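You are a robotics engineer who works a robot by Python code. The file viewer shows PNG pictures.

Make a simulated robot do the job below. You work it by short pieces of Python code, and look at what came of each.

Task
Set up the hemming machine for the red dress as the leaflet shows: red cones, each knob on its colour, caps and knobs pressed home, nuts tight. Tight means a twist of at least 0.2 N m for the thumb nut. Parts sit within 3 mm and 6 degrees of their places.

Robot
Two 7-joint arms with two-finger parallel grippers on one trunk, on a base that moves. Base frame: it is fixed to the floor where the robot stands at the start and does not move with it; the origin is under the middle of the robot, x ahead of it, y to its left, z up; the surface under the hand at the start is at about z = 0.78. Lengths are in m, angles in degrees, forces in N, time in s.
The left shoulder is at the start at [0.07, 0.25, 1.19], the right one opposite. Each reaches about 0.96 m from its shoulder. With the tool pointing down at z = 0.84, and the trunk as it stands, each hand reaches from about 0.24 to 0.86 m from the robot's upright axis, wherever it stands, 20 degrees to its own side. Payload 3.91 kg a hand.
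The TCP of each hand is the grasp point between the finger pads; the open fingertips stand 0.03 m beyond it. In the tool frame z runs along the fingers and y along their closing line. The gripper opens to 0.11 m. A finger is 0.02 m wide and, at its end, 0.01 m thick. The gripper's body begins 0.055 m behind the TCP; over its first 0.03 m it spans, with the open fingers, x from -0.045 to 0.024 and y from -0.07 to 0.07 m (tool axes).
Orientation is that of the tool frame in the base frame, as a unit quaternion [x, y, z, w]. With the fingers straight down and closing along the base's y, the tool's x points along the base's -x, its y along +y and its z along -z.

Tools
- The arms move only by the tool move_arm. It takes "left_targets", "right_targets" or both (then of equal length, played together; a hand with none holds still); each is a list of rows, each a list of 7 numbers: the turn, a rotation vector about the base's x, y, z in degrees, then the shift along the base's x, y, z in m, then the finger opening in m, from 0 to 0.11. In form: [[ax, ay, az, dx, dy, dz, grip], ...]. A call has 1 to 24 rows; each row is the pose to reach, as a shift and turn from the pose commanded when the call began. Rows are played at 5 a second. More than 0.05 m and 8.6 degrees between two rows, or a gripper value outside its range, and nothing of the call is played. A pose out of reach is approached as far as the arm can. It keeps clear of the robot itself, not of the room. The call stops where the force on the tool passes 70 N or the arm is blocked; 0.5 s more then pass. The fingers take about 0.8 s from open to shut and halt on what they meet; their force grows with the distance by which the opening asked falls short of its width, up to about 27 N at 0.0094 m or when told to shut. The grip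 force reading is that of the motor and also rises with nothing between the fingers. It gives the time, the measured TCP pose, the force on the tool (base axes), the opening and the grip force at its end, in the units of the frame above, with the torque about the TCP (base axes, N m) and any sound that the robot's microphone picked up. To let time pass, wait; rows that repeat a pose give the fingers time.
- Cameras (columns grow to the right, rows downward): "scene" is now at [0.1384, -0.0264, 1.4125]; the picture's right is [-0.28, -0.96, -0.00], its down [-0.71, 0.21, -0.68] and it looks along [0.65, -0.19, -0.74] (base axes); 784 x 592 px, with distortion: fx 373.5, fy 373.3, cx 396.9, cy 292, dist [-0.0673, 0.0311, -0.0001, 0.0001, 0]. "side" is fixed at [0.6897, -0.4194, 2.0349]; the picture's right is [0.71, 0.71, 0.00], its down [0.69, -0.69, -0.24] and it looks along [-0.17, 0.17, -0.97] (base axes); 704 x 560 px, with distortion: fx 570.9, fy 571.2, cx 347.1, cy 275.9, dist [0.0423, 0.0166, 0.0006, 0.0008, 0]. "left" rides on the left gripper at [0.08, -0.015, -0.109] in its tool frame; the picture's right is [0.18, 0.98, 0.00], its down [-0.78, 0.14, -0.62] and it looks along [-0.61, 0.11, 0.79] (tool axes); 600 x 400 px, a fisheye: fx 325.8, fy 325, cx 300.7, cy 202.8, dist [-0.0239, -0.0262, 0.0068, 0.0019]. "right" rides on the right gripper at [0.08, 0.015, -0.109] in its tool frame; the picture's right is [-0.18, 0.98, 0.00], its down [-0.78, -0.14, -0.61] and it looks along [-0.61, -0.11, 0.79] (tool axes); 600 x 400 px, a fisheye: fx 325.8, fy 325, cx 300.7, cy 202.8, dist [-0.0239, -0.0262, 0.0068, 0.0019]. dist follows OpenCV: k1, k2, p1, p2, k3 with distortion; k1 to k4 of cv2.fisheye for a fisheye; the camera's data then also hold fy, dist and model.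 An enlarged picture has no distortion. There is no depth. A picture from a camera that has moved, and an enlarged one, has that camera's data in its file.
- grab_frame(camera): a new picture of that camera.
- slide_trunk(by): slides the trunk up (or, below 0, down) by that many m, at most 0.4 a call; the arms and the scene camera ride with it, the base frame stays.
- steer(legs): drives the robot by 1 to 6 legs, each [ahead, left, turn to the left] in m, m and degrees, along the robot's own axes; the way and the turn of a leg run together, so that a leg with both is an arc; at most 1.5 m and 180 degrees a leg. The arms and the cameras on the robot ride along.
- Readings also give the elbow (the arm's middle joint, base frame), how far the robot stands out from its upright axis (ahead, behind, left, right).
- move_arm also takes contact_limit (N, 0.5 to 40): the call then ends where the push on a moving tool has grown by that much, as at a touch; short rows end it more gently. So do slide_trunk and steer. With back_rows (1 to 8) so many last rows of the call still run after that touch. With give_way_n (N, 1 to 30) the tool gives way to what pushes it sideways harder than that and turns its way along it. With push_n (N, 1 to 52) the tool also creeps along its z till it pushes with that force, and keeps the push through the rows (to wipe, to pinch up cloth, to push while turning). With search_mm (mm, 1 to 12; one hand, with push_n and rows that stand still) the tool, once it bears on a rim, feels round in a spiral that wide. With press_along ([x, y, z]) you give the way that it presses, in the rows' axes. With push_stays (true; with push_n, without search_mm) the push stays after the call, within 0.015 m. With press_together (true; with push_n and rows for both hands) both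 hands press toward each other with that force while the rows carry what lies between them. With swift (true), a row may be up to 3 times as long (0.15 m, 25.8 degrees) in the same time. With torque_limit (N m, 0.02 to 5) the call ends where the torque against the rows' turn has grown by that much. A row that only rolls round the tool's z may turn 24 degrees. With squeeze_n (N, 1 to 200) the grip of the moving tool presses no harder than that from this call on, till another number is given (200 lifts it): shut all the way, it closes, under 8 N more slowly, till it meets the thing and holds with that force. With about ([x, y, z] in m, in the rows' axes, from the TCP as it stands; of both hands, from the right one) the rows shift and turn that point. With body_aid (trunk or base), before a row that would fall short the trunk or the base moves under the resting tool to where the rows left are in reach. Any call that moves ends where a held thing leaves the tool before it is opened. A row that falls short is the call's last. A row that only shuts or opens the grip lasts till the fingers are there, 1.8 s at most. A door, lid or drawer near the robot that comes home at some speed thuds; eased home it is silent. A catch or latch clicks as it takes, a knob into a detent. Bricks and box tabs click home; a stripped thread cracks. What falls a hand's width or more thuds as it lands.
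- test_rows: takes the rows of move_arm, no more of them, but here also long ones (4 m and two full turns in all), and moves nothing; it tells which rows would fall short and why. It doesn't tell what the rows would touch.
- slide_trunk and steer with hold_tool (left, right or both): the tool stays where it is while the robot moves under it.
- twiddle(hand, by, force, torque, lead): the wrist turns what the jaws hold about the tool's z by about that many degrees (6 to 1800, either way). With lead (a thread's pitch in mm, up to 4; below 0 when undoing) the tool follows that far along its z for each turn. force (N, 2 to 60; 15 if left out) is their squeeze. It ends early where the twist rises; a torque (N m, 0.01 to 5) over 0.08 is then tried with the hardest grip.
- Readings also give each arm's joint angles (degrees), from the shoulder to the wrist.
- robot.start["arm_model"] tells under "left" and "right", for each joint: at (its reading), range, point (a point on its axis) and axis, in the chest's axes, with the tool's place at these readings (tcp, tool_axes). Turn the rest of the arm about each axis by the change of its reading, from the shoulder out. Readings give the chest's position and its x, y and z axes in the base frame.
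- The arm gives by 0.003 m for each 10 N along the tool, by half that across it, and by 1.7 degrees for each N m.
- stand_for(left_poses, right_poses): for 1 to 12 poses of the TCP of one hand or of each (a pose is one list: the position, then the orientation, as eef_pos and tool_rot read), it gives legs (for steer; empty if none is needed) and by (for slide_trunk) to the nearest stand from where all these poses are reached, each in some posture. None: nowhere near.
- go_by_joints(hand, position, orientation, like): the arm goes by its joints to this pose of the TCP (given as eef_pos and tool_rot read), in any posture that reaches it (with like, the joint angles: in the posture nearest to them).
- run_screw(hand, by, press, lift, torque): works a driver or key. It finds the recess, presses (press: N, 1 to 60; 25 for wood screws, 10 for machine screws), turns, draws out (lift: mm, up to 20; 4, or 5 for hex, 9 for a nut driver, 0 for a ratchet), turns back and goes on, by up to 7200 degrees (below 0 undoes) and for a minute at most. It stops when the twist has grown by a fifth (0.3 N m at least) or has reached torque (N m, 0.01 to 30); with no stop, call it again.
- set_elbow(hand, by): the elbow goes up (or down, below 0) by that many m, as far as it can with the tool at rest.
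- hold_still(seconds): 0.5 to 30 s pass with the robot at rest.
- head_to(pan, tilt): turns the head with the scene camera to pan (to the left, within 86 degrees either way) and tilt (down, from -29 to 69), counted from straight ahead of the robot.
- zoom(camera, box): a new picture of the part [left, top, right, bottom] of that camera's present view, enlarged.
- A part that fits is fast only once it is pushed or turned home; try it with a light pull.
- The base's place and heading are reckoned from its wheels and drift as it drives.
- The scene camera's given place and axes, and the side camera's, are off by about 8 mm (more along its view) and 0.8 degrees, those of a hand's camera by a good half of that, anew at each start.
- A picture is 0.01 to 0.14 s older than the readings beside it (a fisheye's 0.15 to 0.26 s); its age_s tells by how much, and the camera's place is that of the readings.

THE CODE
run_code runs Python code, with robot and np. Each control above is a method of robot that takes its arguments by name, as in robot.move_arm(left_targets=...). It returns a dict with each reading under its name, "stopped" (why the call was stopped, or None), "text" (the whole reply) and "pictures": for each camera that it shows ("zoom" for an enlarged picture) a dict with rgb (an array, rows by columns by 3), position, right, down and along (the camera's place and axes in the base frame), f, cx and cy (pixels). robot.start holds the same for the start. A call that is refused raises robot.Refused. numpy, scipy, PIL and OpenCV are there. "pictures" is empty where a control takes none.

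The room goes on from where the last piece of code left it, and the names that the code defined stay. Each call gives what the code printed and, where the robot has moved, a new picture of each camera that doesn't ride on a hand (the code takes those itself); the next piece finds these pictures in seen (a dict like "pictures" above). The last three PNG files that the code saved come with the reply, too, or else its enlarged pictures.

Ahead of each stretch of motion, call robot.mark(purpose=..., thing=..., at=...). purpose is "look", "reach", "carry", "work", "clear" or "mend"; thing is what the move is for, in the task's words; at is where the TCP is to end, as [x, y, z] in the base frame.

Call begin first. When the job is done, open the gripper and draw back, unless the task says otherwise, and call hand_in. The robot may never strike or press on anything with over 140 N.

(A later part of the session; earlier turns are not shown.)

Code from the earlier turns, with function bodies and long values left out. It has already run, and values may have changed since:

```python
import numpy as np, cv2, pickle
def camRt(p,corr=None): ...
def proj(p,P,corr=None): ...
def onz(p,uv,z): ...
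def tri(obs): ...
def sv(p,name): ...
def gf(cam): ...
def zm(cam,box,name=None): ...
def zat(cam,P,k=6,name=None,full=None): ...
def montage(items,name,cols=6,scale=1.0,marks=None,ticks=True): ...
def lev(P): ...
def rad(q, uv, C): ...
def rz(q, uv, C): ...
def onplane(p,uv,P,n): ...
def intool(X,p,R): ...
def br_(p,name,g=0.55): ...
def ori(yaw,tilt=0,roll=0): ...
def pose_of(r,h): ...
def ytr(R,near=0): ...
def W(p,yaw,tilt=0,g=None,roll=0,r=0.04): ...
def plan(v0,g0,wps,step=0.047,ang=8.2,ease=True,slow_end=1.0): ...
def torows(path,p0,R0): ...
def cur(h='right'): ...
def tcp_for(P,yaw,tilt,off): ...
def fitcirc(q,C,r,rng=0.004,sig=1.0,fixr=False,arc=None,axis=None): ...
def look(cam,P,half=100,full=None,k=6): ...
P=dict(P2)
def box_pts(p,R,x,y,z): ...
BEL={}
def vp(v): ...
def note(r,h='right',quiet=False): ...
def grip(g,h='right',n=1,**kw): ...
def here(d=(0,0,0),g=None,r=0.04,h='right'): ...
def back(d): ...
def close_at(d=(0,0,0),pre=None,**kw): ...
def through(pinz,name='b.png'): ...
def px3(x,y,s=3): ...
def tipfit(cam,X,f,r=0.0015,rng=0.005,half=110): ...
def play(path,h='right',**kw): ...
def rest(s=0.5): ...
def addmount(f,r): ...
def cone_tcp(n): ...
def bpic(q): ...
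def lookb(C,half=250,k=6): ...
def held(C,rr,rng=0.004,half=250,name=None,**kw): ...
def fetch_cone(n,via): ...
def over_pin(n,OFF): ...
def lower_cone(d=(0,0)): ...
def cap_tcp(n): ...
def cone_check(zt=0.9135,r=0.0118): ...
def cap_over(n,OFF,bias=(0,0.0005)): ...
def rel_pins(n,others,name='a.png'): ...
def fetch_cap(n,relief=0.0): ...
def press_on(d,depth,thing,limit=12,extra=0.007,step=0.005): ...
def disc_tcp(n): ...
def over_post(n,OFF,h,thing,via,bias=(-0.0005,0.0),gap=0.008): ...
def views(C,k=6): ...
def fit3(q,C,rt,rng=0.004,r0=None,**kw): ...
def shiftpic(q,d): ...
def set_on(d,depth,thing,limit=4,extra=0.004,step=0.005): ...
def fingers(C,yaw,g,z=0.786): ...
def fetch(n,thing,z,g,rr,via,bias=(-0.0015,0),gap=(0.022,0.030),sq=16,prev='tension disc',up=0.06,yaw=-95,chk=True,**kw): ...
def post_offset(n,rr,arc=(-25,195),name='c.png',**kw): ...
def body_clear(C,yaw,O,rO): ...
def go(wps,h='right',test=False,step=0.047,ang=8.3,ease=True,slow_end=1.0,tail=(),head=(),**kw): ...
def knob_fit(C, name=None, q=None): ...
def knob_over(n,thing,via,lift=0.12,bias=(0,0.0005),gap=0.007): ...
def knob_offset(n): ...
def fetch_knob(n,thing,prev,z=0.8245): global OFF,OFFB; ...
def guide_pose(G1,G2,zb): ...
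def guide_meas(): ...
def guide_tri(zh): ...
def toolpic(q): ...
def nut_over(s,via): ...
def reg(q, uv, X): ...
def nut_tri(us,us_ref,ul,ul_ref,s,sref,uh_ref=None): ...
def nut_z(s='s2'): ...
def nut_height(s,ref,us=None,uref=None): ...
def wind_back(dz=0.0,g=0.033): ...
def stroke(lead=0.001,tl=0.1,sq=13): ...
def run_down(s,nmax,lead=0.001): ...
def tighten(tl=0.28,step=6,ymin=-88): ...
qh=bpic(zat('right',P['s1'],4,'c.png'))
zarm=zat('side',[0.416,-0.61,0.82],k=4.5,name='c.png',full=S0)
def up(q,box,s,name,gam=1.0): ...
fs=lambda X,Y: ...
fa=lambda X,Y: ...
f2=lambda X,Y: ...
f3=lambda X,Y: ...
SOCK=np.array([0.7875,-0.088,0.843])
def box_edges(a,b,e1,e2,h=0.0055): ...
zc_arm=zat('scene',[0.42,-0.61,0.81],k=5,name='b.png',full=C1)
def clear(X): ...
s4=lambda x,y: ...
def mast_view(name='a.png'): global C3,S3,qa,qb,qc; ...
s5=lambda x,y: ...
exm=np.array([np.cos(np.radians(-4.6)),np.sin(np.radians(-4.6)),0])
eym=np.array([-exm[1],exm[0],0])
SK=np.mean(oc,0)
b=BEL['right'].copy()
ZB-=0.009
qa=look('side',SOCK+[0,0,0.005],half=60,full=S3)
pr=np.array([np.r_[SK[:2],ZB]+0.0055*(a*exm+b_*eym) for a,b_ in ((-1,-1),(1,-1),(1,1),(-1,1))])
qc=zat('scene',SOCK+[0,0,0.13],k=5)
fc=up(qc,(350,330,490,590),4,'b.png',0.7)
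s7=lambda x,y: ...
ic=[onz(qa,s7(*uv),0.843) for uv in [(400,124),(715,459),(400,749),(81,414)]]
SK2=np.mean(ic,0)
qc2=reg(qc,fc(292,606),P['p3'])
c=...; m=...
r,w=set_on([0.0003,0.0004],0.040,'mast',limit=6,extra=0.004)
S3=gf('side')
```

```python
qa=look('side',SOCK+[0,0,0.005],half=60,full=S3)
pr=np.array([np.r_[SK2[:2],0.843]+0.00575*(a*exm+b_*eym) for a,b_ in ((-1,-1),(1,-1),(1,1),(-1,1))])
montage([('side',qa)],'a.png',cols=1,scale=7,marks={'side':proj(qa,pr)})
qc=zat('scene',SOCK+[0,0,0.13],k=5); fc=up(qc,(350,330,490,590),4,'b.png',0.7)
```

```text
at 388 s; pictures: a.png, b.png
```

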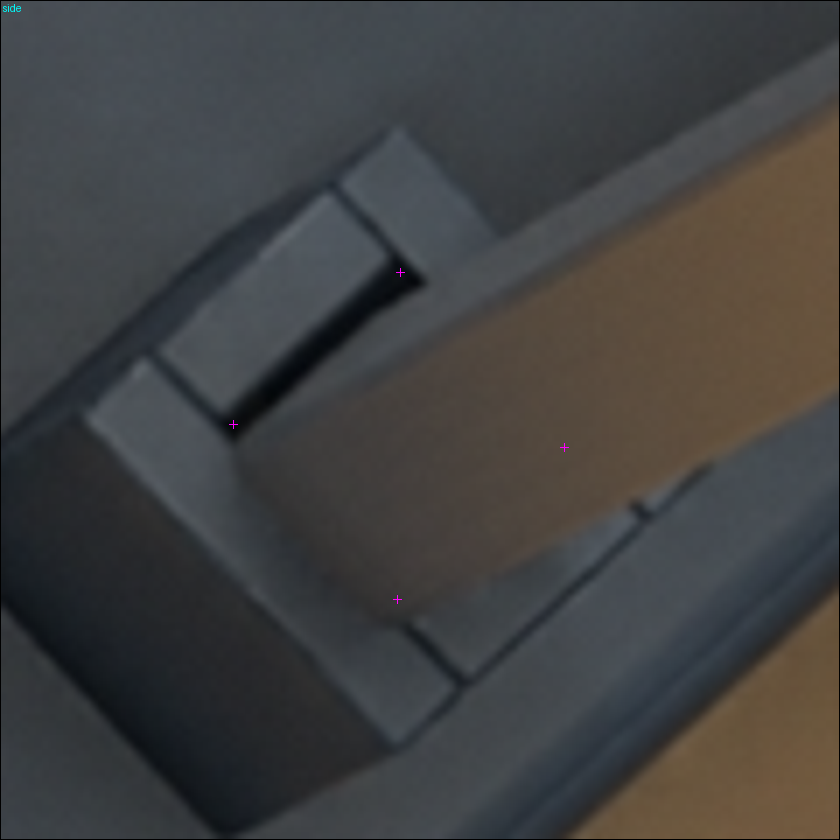

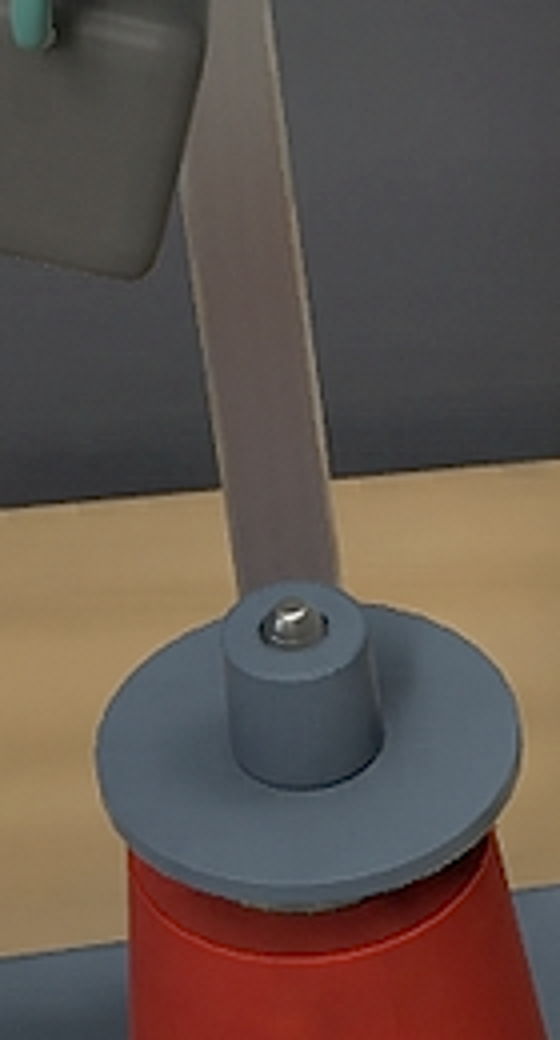

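```python
robot.mark(purpose='mend',thing='mast',at=(BEL['right'][:3]+[-0.001,0.0013,0.001]).tolist())
r=go([here([-0.0010,0.0013,0.0012])],step=0.005,ease=False,tail=[None])
S3=gf('side'); qa=look('side',SOCK+[0,0,0.005],half=60,full=S3)
pr=np.array([np.r_[SK2[:2],0.8442]+0.00575*(a*exm+b_*eym) for a,b_ in ((-1,-1),(1,-1),(1,1),(-1,1))])
montage([('side',qa)],'a.png',cols=1,scale=7,marks={'side':proj(qa,pr)})
qc=zat('scene',SOCK+[0,0,0.13],k=5); fc=up(qc,(350,330,490,590),4,'b.png',0.7)
```

```text
t 388.5 stop None pos [ 0.776  -0.0868  1.0406] ytr [ -5.02 -43.37  -0.1 ] read-bel [ 1.9 -0.1 -0.7] F [0.0, -1.9, -0.4] M [0.0, 0.01, 0.0] gap 0.0112 gf 26.8 q [  89.   23.  -92.   84. -132.   72. -106.]
at 389 s; pictures: scene, side, a.png, b.png
```

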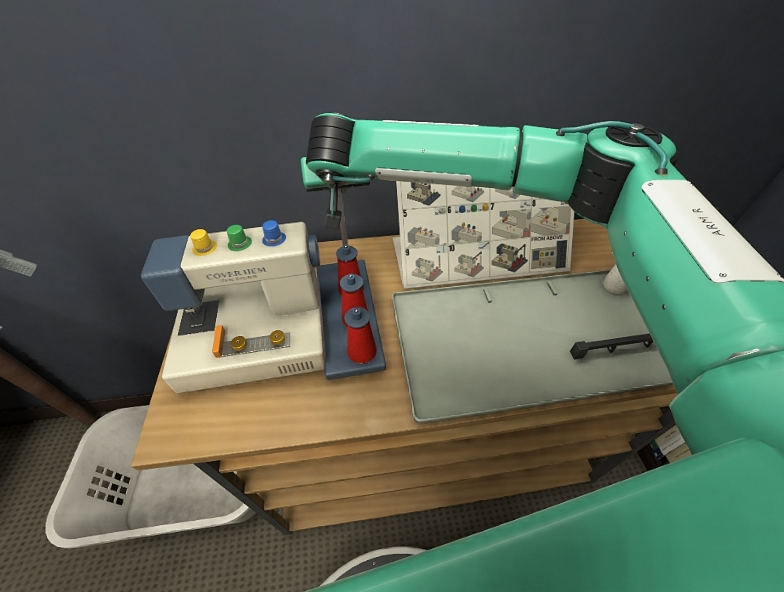

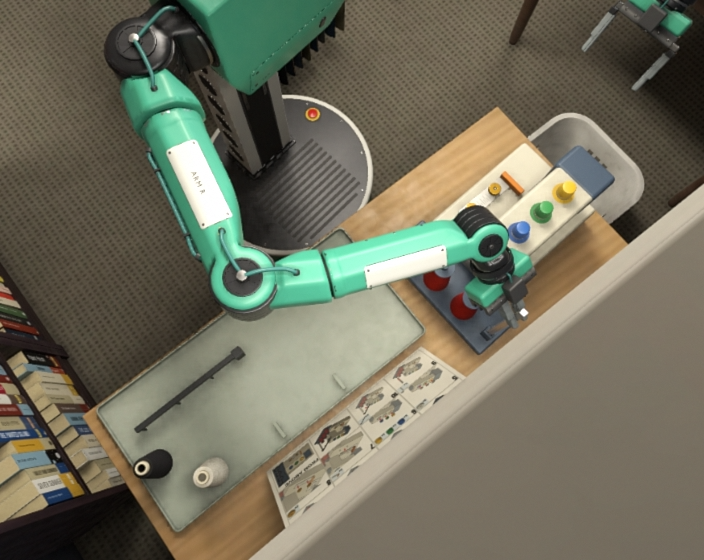

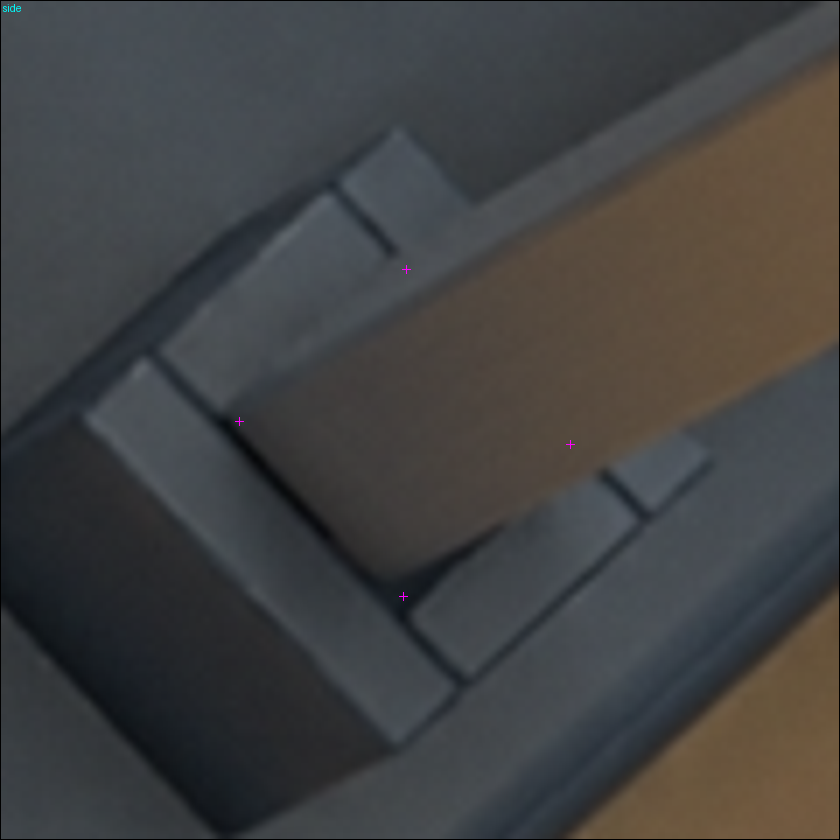

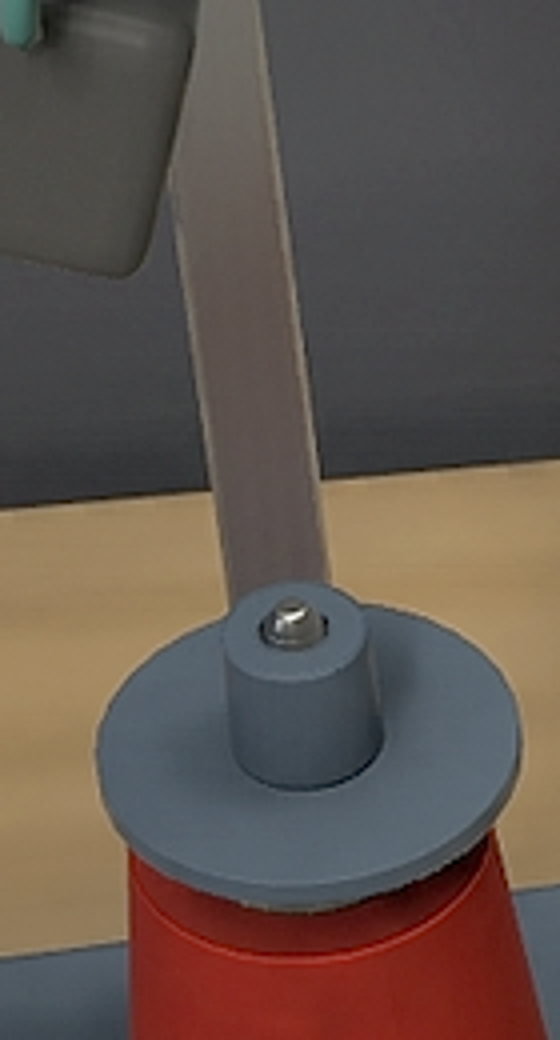

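```python
robot.mark(purpose='carry',thing='mast',at=(BEL['right'][:3]+[0,0,-0.036]).tolist())
b=BEL['right'].copy(); ZB=0.8442
dz=np.r_[0.0002,0.0012,0.0024,0.004,0.007,np.arange(0.012,0.0425,0.005)]
rows=[np.r_[b[:3]+[0.0007,0.0003,-d],b[3:],0.0] for d in dz]
r=play(np.array(rows),contact_limit=5)
print('bottom',ZB-(b[2]-BEL['right'][2]))
S3=gf('side'); qa=look('side',SOCK+[0,0,0.005],half=60,full=S3)
pr=np.array([np.r_[SK2[:2],0.843]+0.00575*(a*exm+b_*eym) for a,b_ in ((-1,-1),(1,-1),(1,1),(-1,1))])
montage([('side',qa)],'a.png',cols=1,scale=7,marks={'side':proj(qa,pr)})
```

```text
t 391.7 stop stopped in row 12 (right hand): the force on the tool changed by as much as was asked; the commanded pose now lies on the row's line, as far along as the tool got pos [ 0.7773 -0.0862  1.003 ] ytr [ -5.02 -43.37  -0.1 ] read-bel [ 2.5  0.2 -0.7] F [0.8, 0.1, 0.4] M [-0.02, -0.09, 0.01] gap 0.0112 gf 27.0 q [  86.   23.  -94.   83. -135.   69. -104.]
   TEXT: ["stopped in row 12 (right hand): the force on the tool changed by as much as was asked; the commanded pose now lies on the row's line, as far along as the tool got"]
bottom 0.8065877551020407
at 392 s; pictures: scene, side, a.png
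```

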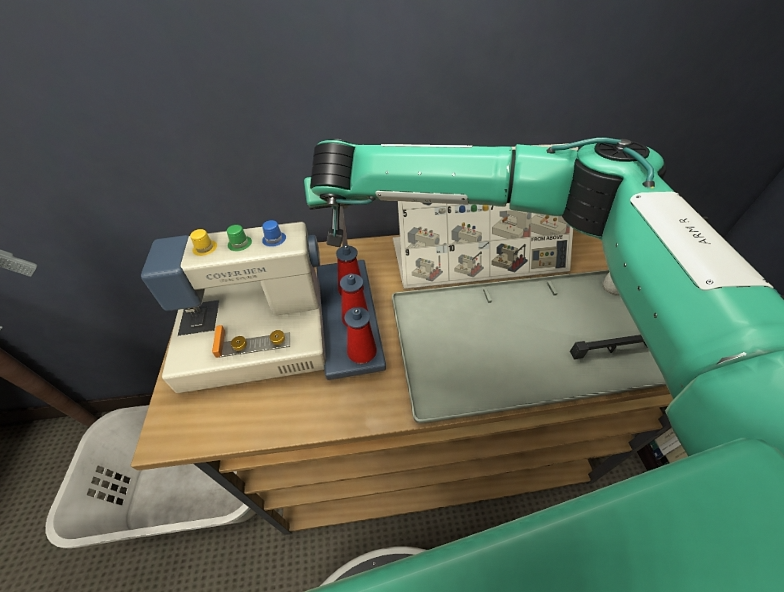

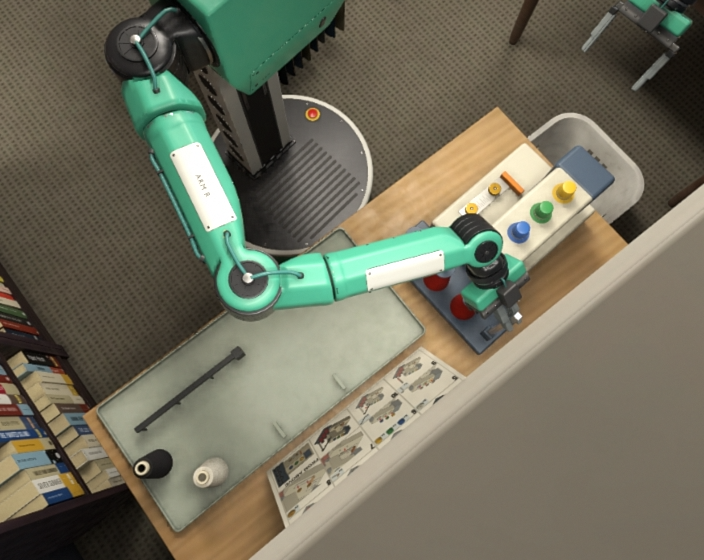

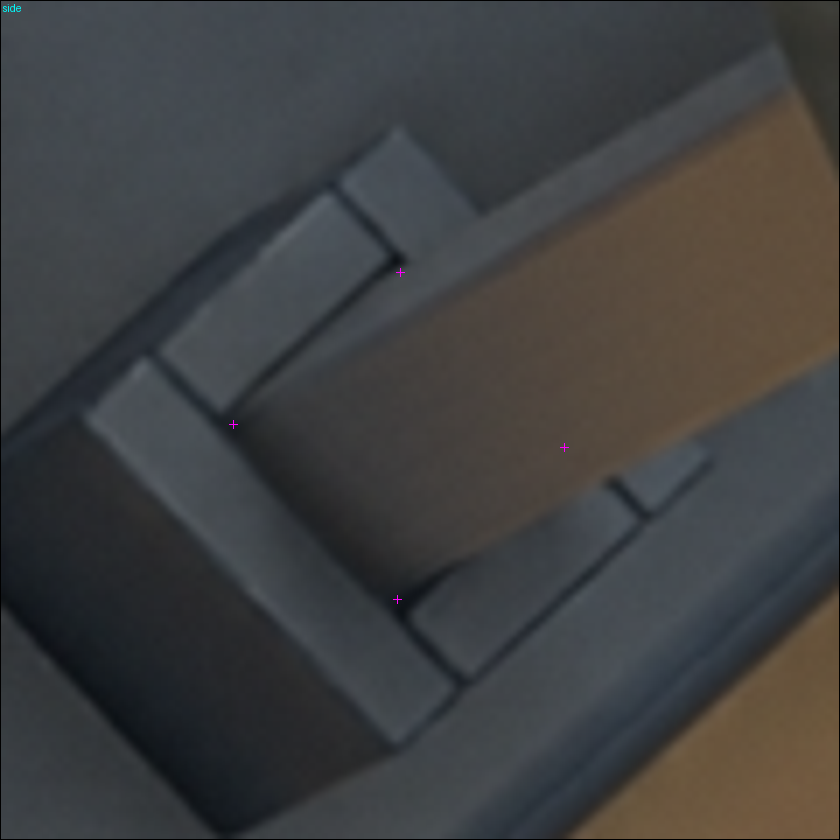

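```python
g1=up(zc_arm,(50,285,200,400),6,'a.png',0.5)
g2=up(zc_arm,(580,215,730,330),6,'b.png',0.5)
g3=up(zarm,(90,410,210,500),7,'c.png',0.55)
```

```text
at 392 s; pictures: a.png, b.png, c.png
```

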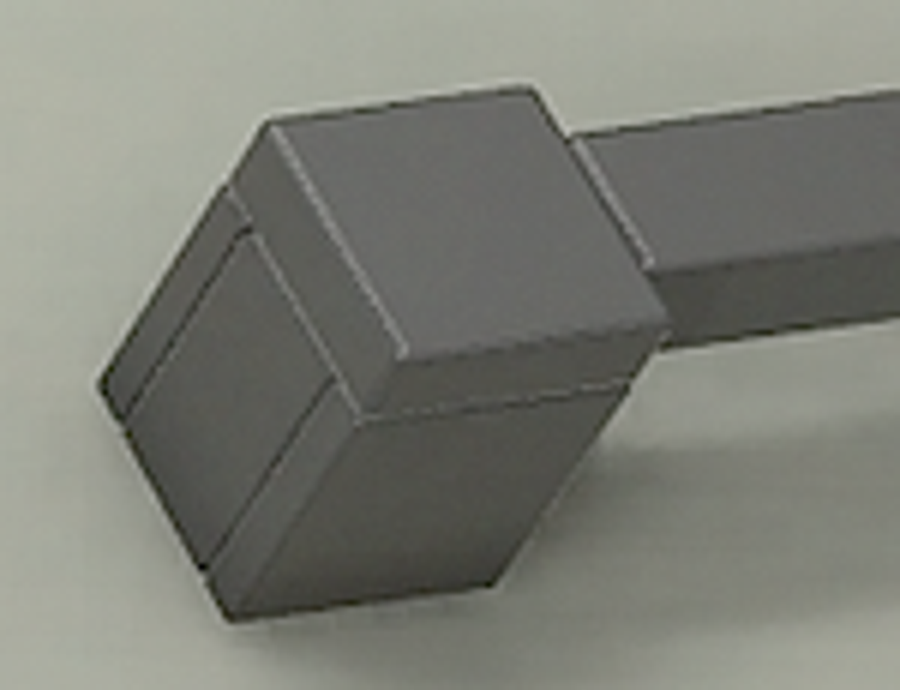

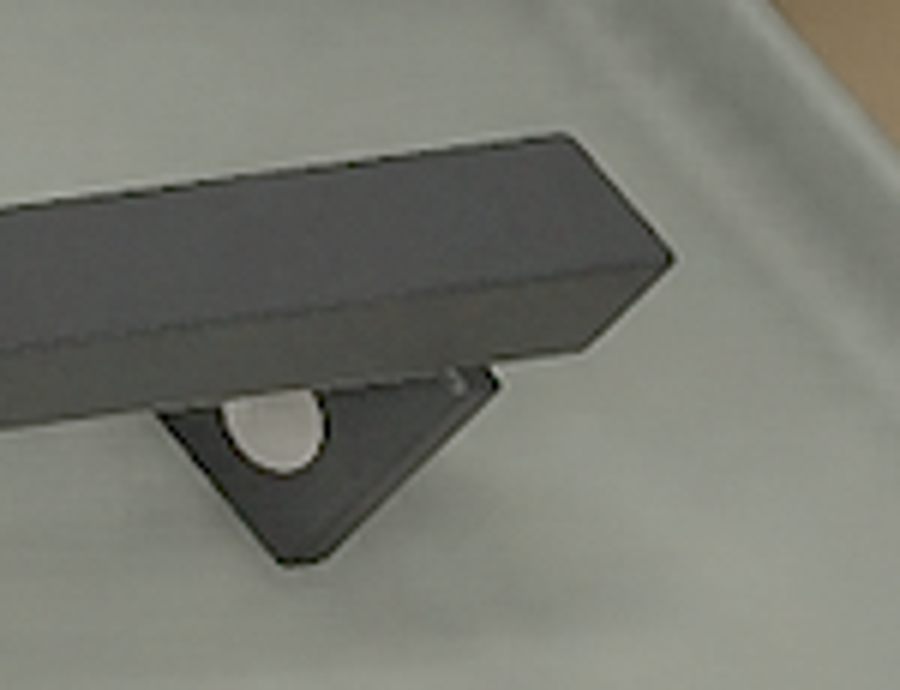

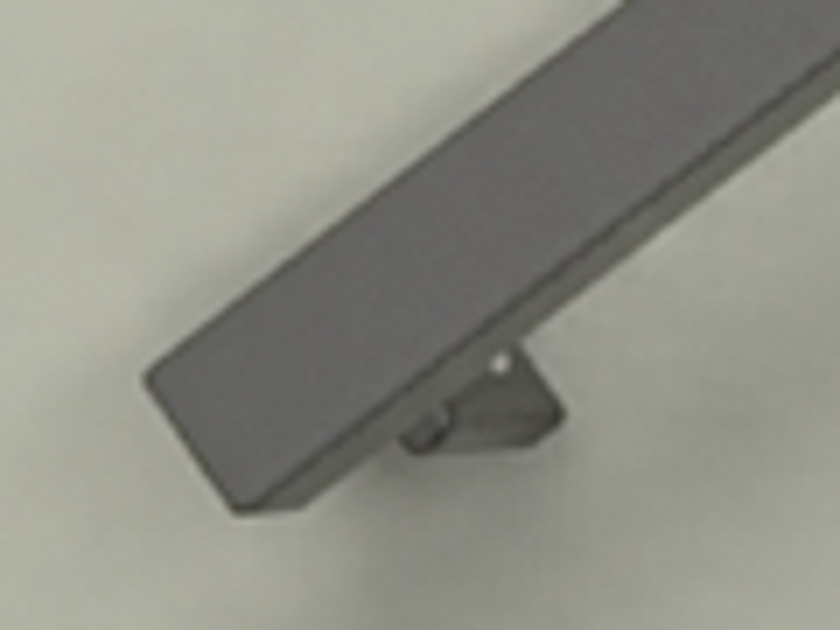

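```python
pairs=[(fa(440,152),g1(402,362)),(fa(593,352),g1(267,120)),(fa(385,513),g1(534,83)),(fa(234,315),g1(672,322))]
BT=[]
for a,c in pairs:
    X,e=tri([(zarm,a),(zc_arm,c)]); BT.append(X); print(X,e)
BT=np.array(BT); print('block top',BT.mean(0))
Xb,e=tri([(zarm,fa(664,394)),(zc_arm,g1(95,387))]); print('bottom +x+y',Xb,e)
print('bottom -x+y',onplane(zc_arm,g1(228,627),BT[0],[0.993,-0.117,0]),'cap seam',onplane(zc_arm,g1(358,421),BT[0],[0.993,-0.117,0]))
E1,e=tri([(zarm,g3(140,378)),(zc_arm,g2(677,259))]); print(E1,e)
E2,e=tri([(zarm,g3(238,518)),(zc_arm,g2(568,130))]); print(E2,e,np.linalg.norm(E1-E2))
print('bar bottom',onplane(zc_arm,g2(585,352),E1,[0.993,-0.117,0]))
Xe,e=tri([(zarm,g3(568,415)),(zc_arm,g2(278,565))]); print('eye tip',Xe,e)
Xs,e=tri([(zarm,fa(345,465)),(zc_arm,g1(575,133))]); print('bar start +x',Xs,e)
Xs2,e=tri([(zarm,fa(262,362)),(zc_arm,g1(655,270))]); print('bar start -x',Xs2,e)
d=(E1+E2)/2-(Xs+Xs2)/2; print(d,np.degrees(np.arctan2(d[1],d[0])),np.degrees(np.arcsin(d[2]/np.linalg.norm(d))))
```

```text
[ 0.4253 -0.4798  0.8165] [np.float64(0.0), np.float64(0.0)]
[ 0.4452 -0.4822  0.8167] [np.float64(0.2), np.float64(0.2)]
[ 0.4428 -0.5021  0.8167] [np.float64(0.1), np.float64(0.1)]
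[ 0.4231 -0.4997  0.8163] [np.float64(0.1), np.float64(0.1)]
block top [ 0.4341 -0.491   0.8166]
bottom +x+y [ 0.4451 -0.4822  0.7832] [np.float64(0.0), np.float64(0.0)]
bottom -x+y [ 0.4253 -0.48    0.7828] cap seam [ 0.4253 -0.4795  0.8093]
[ 0.3973 -0.742   0.8164] [np.float64(0.1), np.float64(0.1)]
[ 0.4086 -0.7433  0.8166] [np.float64(0.0), np.float64(0.0)] 0.011340150722520639
bar bottom [ 0.3973 -0.7423  0.8051]
eye tip [ 0.4048 -0.7386  0.7719] [np.float64(5.0), np.float64(5.0)]
bar start +x [ 0.438  -0.5017  0.8175] [np.float64(0.1), np.float64(0.1)]
bar start -x [ 0.4272 -0.5009  0.8165] [np.float64(0.2), np.float64(0.2)]
[-0.0297 -0.2414 -0.0005] -97.0032345794115 -0.10876734340962761
at 392 s; pictures: none, as the robot has not moved
```

```python
BLK=BT.mean(0); ua=np.array([np.cos(np.radians(-97)),np.sin(np.radians(-97)),0])
yawa,tilta=-97.0,20.0
Ra=ori(yawa,tilta); Ga=BLK+0.036*ua-[0,0,0.0056]
Ta=Ga-0.016*Ra.apply([0,0,1])-Ra.apply([0,0.001,0]); print(Ta)
b=BEL['right'].copy(); zt=ori(*b[3:]).apply([0,0,1])
wp=[W(b[:3]-0.055*zt,b[3],b[4],0.036,r=0.03),W([0.62,-0.21,1.07],-30,-24,r=0.1),W(Ta+[0.01,0.015,0.11],yawa+5,tilta-5,r=0.06),W(Ta+[0,0,0.035],yawa,tilta,0.036)]
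go(wp,test=True)
robot.mark(purpose='clear',thing='mast',at=(b[:3]-0.055*zt).tolist())
r=grip(0.036)
robot.mark(purpose='reach',thing='thread arm',at=Ta.tolist())
r=go(wp,slow_end=0.6,tail=[None])
S4=gf('side'); C4=gf('scene'); L4=gf('left')
MT=np.r_[SK2[:2],1.035]
qa=look('side',MT,half=60,full=S4); qb=look('scene',MT,half=60,full=C4); ql=look('left',MT,half=60,full=L4)
pr=np.array([MT+0.0056*(a*exm+b_*eym) for a,b_ in ((-1,-1),(1,-1),(1,1),(-1,1))])
montage([('side',qa),('scene',qb),('left',ql)],'a.png',cols=3,scale=4,marks={'side':proj(qa,pr),'scene':proj(qb,pr),'left':proj(ql,pr)})
hz=bpic(zm('right',[200,40,420,240],'b.png')); sv(L4,'c.png')
```

```text
[ 0.428 -0.532  0.826]
17 rows: every row is in reach
t 392.3 stop None pos [ 0.7768 -0.0864  1.0027] ytr [ -4.73 -43.48  -0.21] read-bel [ 2.  0. -1.] F [0.4, 0.1, 0.0] M [0.02, 0.01, -0.05] gap 0.0361 gf 0.0 q [  86.   23.  -94.   84. -135.   69. -104.]
t 396.8 stop None pos [ 0.4313 -0.5315  0.8606] ytr [-97.21  20.15  -0.21] read-bel [ 3.3  0.5 -0.4] F [0.1, 0.5, 0.8] M [-0.01, 0.01, -0.02] gap 0.0361 gf 0.0 q [ 62.  90. -87. 101. -73.  60. -81.]
at 397 s; pictures: scene, side, a.png, b.png, c.png
```

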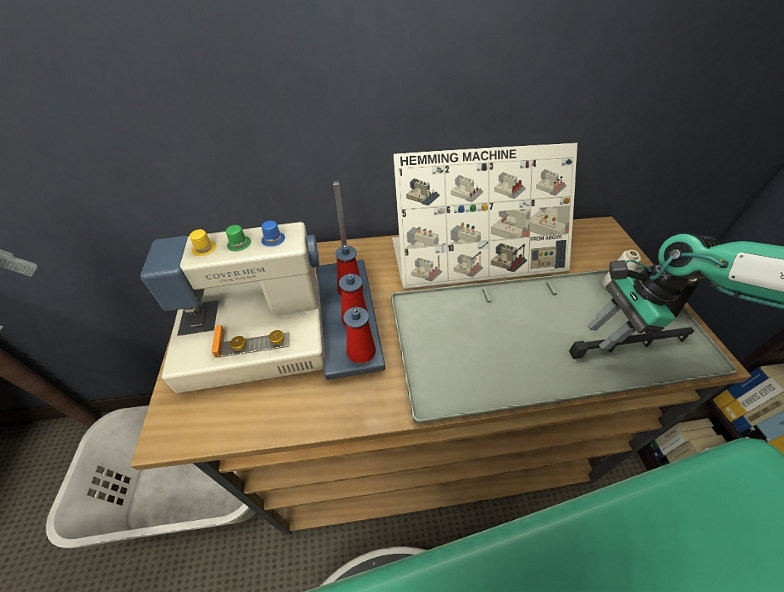

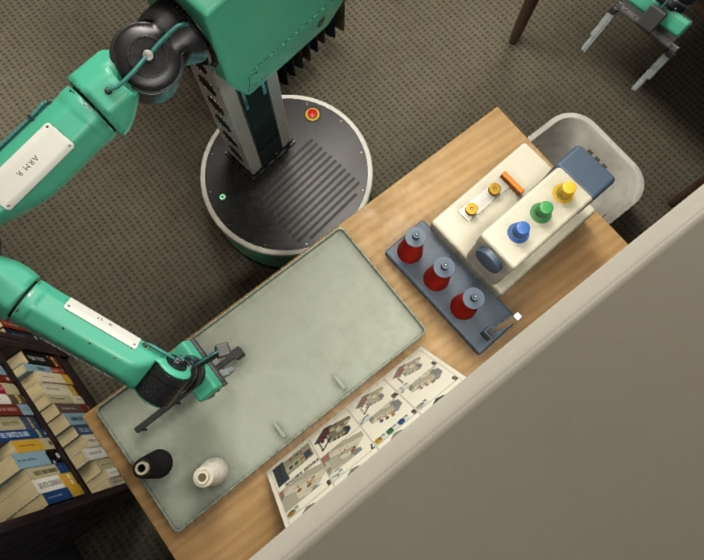

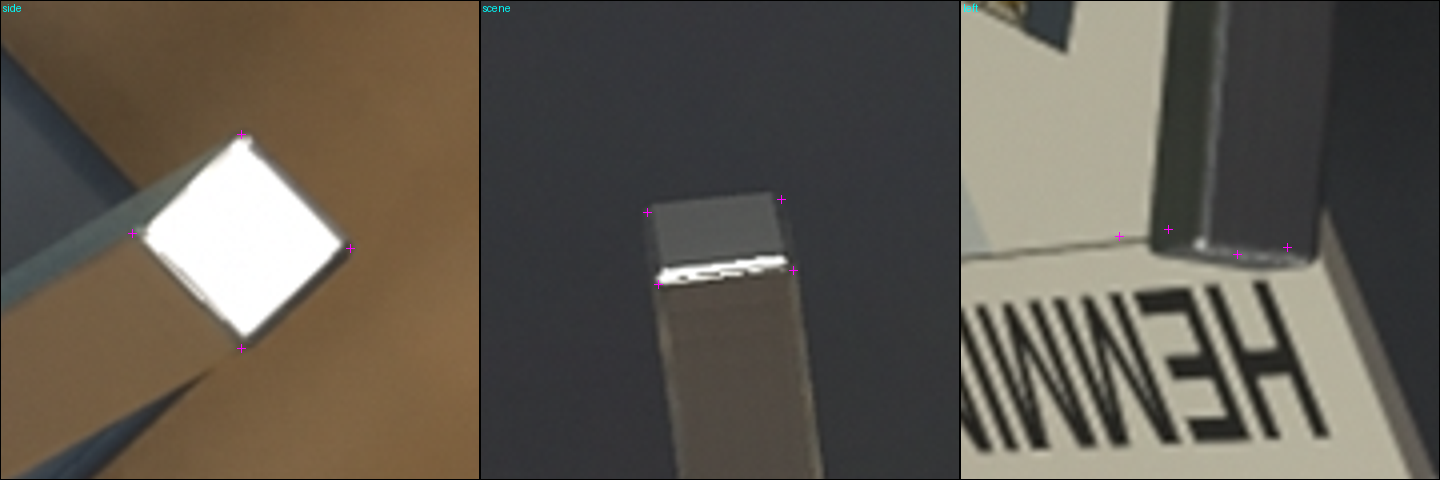

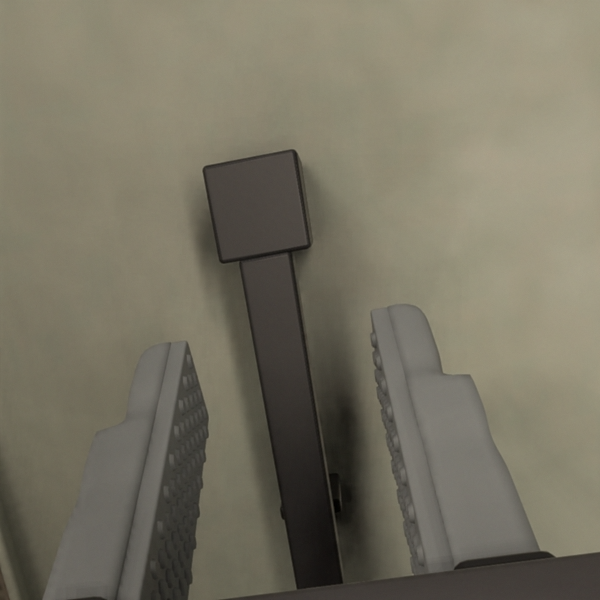

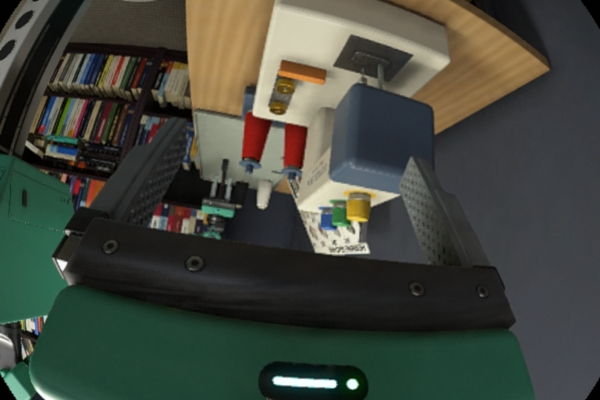

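```python
c=np.array([onz(hz,uv,0.8166) for uv in [(202,166),(297,148),(312,247),(220,264)]]); print(c.mean(0),(c.mean(0)-BLK)*1000,[round(np.linalg.norm(c[i]-c[i-1])*1000,1) for i in range(4)])
m2=(onz(hz,(295,585),0.8166)+onz(hz,(339,580),0.8166))/2; exa=np.array([-ua[1],ua[0],0]); print(m2,(m2-BLK)@exa*1000,(c.mean(0)-BLK)@exa*1000)
# mast top from both fixed cameras
MT,e=tri([(qa,s4(243,240)),(qb,s4(718-480,237))]); print(MT,e)
off=((c.mean(0)-BLK)@exa*0.65+(m2-BLK)@exa*0.35)
print('off',off)
if abs(off)<0.003:
    r=go([here(exa*off+[0,0,-0.035],g=0.028)],step=0.014,slow_end=0.6)
    r=grip(0.0,squeeze_n=200)
    hz=bpic(zm('right',[200,40,420,240],'b.png'))
```

```text
[ 0.4328 -0.4896  0.8166] [-1.2763  1.3551  0.0422] [np.float64(20.3), np.float64(20.4), np.float64(20.1), np.float64(20.5)]
[ 0.4212 -0.5789  0.8166] -2.0957023247651745 -1.4319541850344484
[ 0.7874 -0.0878  1.0354] [np.float64(0.1), np.float64(0.1)]
off -0.0016642660339402024
t 398.2 stop None pos [ 0.4312 -0.5317  0.825 ] ytr [-97.15  20.13  -0.36] read-bel [ 4.8  0.1 -1. ] F [-0.5, 0.3, -0.2] M [0.02, -0.01, 0.0] gap 0.0282 gf 0.1 q [ 59.  87. -89.  98. -73.  56. -82.]
t 398.8 stop None pos [ 0.431  -0.5316  0.825 ] ytr [-97.18  20.12  -0.53] read-bel [ 4.6  0.2 -1. ] F [-0.6, -0.6, -0.4] M [-0.02, 0.0, 0.0] gap 0.0114 gf 27.5 q [ 59.  87. -89.  98. -73.  56. -82.]
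at 399 s; pictures: scene, side, b.png
```

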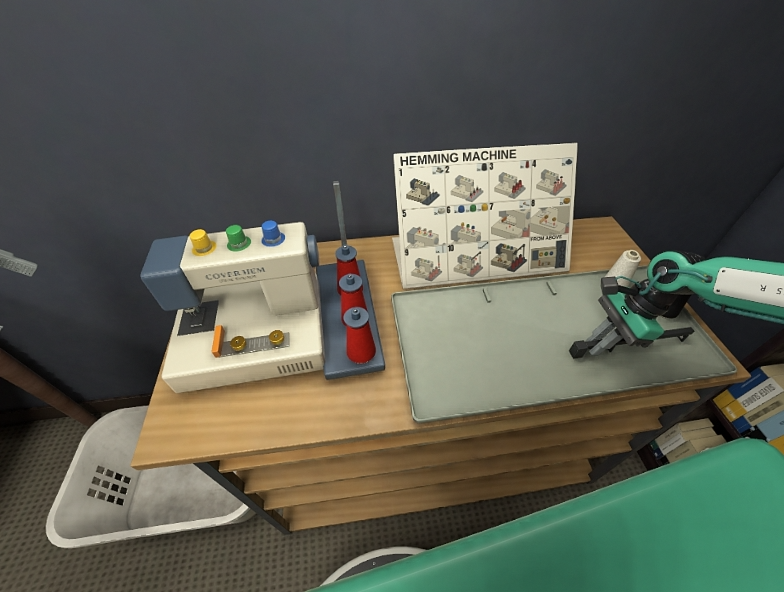

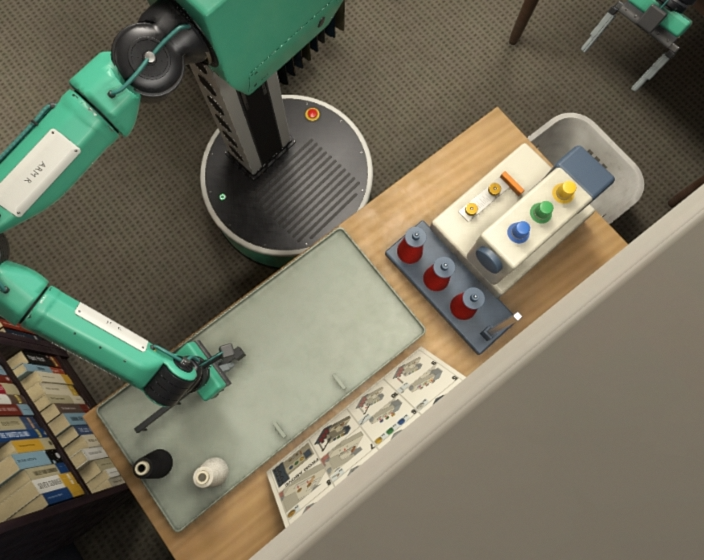

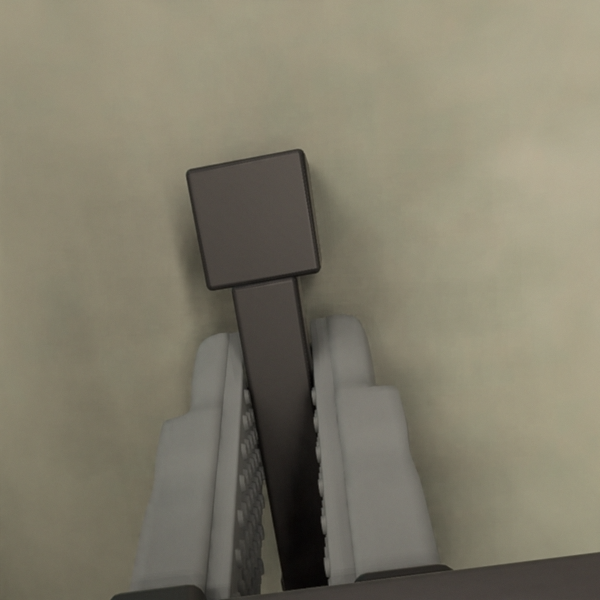

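```python
p0,R0=vp(BEL['right'])
c=np.array([onz(hz,uv,0.8166) for uv in [(185,169),(304,148),(321,272),(207,292)]]); print(c.mean(0),[round(np.linalg.norm(c[i]-c[i-1])*1000,1) for i in range(4)],[round(np.degrees(np.arctan2(*(c[i]-c[i-1])[1::-1])),1) for i in range(4)])
BH=0.0335
blkT=R0.inv().apply(c.mean(0)-[0,0,BH]-p0); endT=R0.inv().apply(c.mean(0)+0.2535*ua-p0); print(blkT,endT)
yawp=-184.6
Tp=tcp_for(MT+[0,0,-0.026],yawp,tilta,blkT); print(Tp)
wp=[W(p0+[0.002,0.004,0.08],yawa-2,tilta,r=0.05),W([0.55,-0.38,1.06],-135,tilta,r=0.12),W(Tp+[-0.012,-0.04,0.075],yawp+4,tilta,r=0.04),W(Tp+[0,0,0.026+0.013],yawp,tilta)]
path=go(wp,test=True)
for v in path:
    p,R=vp(v); print(v[:4].round(3),(p+R.apply(blkT)).round(3),(p+R.apply(endT)).round(3))
print(robot.test_rows(right_targets=torows(np.vstack([path[::2],np.r_[Tp,yawp,tilta,0,0]]),p0,R0))['text'])
```

```text
[ 0.4324 -0.4926  0.8166] [np.float64(20.6), np.float64(20.4), np.float64(20.3), np.float64(20.5)] [np.float64(82.3), np.float64(-7.6), np.float64(-97.4), np.float64(173.3)]
[0.0225 0.0012 0.0539] [-0.2042  0.0012 -0.0643]
[ 0.748  -0.0835  1.0523]
16 rows: every row is in reach
[  0.427  -0.531   0.852 -97.643] [ 0.433 -0.491  0.809] [ 0.4   -0.743  0.842]
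[   0.433   -0.522    0.897 -100.104] [ 0.441 -0.484  0.854] [ 0.397 -0.733  0.888]
[   0.451   -0.501    0.934 -105.618] [ 0.463 -0.463  0.891] [ 0.394 -0.707  0.925]
[   0.474   -0.473    0.964 -112.468] [ 0.49  -0.436  0.921] [ 0.393 -0.671  0.954]
[   0.497   -0.444    0.993 -119.337] [ 0.518 -0.41   0.95 ] [ 0.393 -0.631  0.983]
[   0.521   -0.414    1.02  -126.255] [ 0.546 -0.383  0.977] [ 0.396 -0.587  1.01 ]
[   0.546   -0.382    1.043 -133.196] [ 0.574 -0.354  1.   ] [ 0.401 -0.539  1.033]
[   0.572   -0.348    1.062 -140.096] [ 0.603 -0.324  1.019] [ 0.409 -0.486  1.052]
[   0.599   -0.312    1.076 -146.895] [ 0.633 -0.292  1.034] [ 0.42  -0.43   1.067]
[   0.626   -0.276    1.087 -153.542] [ 0.662 -0.259  1.044] [ 0.435 -0.372  1.078]
[   0.653   -0.239    1.097 -160.136] [ 0.69  -0.226  1.054] [ 0.452 -0.312  1.088]
[   0.679   -0.202    1.107 -166.73 ] [ 0.718 -0.194  1.064] [ 0.472 -0.252  1.097]
[   0.706   -0.164    1.117 -173.324] [ 0.746 -0.161  1.074] [ 0.494 -0.19   1.107]
[   0.732   -0.126    1.119 -179.698] [ 0.771 -0.127  1.076] [ 0.518 -0.128  1.11 ]
[   0.744   -0.097    1.103 -183.227] [ 0.783 -0.101  1.061] [ 0.53  -0.086  1.094]
[   0.748   -0.083    1.091 -184.6  ] [ 0.787 -0.088  1.048] [ 0.535 -0.067  1.082]
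every row is in reach
at 399 s; pictures: scene, side
```

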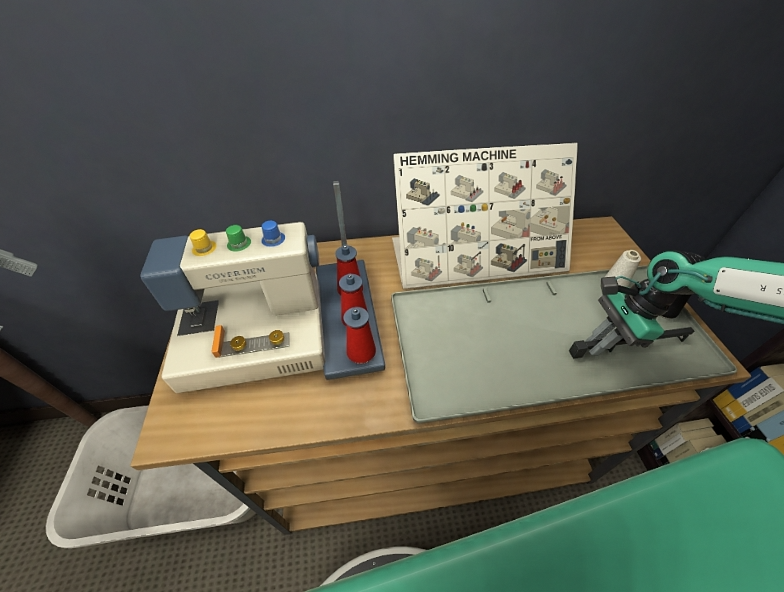

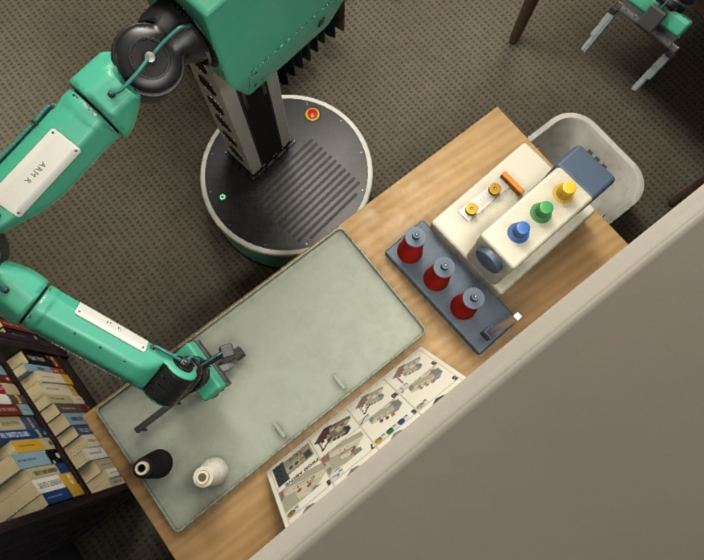

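```python
robot.mark(purpose='carry',thing='thread arm',at=Tp.tolist())
r=go(wp,step=0.043,slow_end=0.5,tail=[None])
def arm_view(half=90,scale=3,hgt=0.013):
    global qa,qb,ql,qh,S4,C4,L4
    S4=gf('side'); C4=gf('scene'); L4=gf('left')
    Cc=MT+[0,0,0.015]
    qa=look('side',Cc,half=half,full=S4); qb=look('scene',Cc,half=half,full=C4); ql=look('left',Cc,half=half,full=L4)
    pr=np.array([MT+[0,0,hgt+k]+0.01*(a*exm+b_*eym) for k in (0,BH) for a,b_ in ((-1,-1),(1,-1),(1,1),(-1,1))])
    for q in (qa,qb,ql): q['rgb']=np.clip((q['rgb']/255.)**0.6*255,0,255).astype(np.uint8)
    montage([('side',qa),('scene',qb),('left',ql)],'a.png',cols=3,scale=scale,marks={'side':proj(qa,pr),'scene':proj(qb,pr)})
    qh=bpic(zm('right',[220,60,380,220])); qh['rgb']=np.clip((qh['rgb']/255.)**0.6*255,0,255).astype(np.uint8); sv(qh,'b.png')
arm_view()
```

```text
t 403.6 stop None pos [ 0.7503 -0.0844  1.0906] ytr [-184.32   20.17   -0.07] read-bel [ 2.3 -0.9 -0.7] F [-0.1, 0.5, -0.6] M [0.02, -0.01, 0.01] gap 0.0114 gf 27.3 q [  88.   20.  -77.   75. -112.   90.   57.]
at 404 s; pictures: scene, side, a.png, b.png
```

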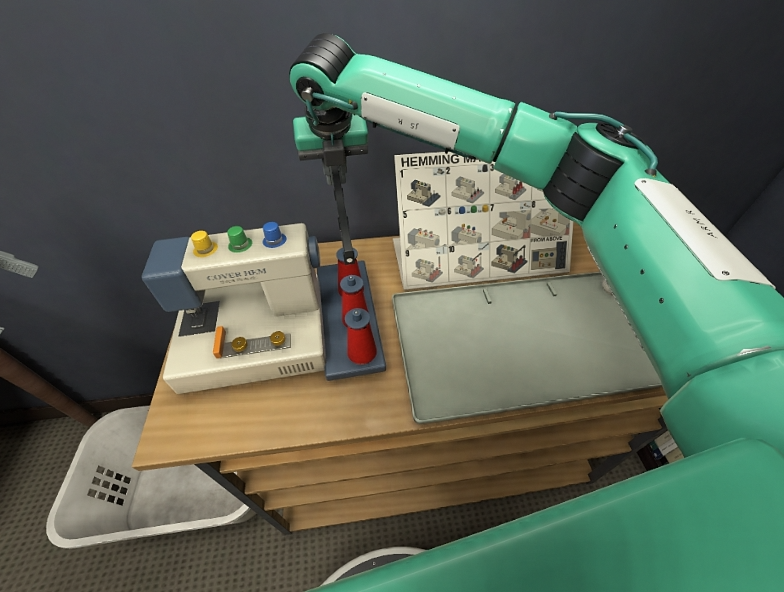

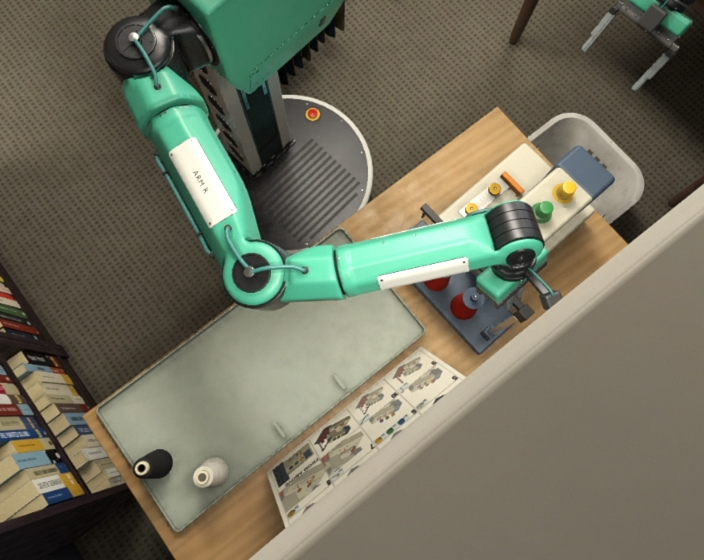

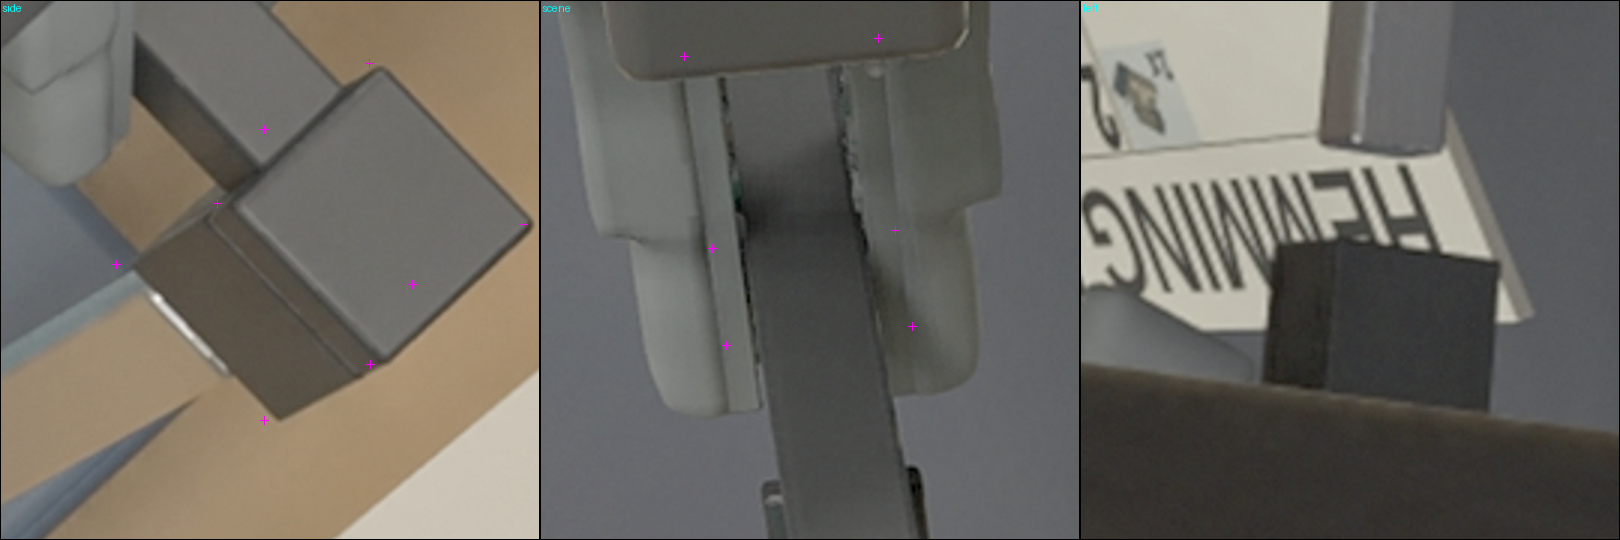

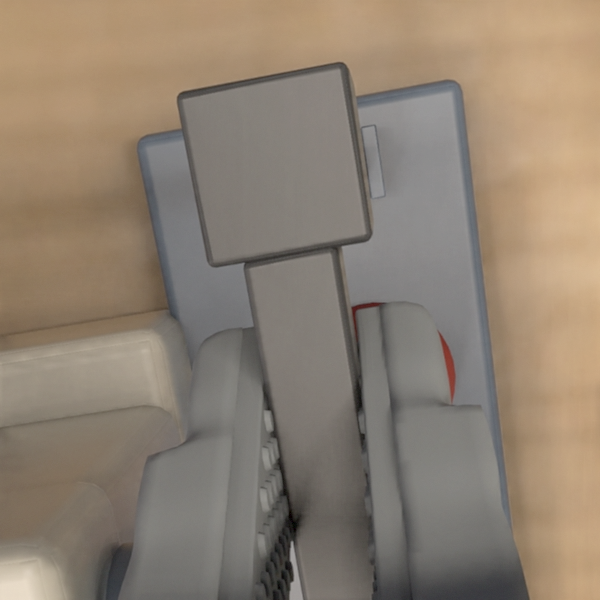

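```python
s3=lambda x,y:((x+0.5)/3-0.5,(y+0.5)/3-0.5)
hl=up(ql,(50,30,150,110),9,'a.png'); hs=up(qa,(30,10,180,150),6,'b.png')
print(camRt(ql)[1])
```

```text
[0.5867 0.5393 1.1025]
at 404 s; pictures: a.png, b.png
```

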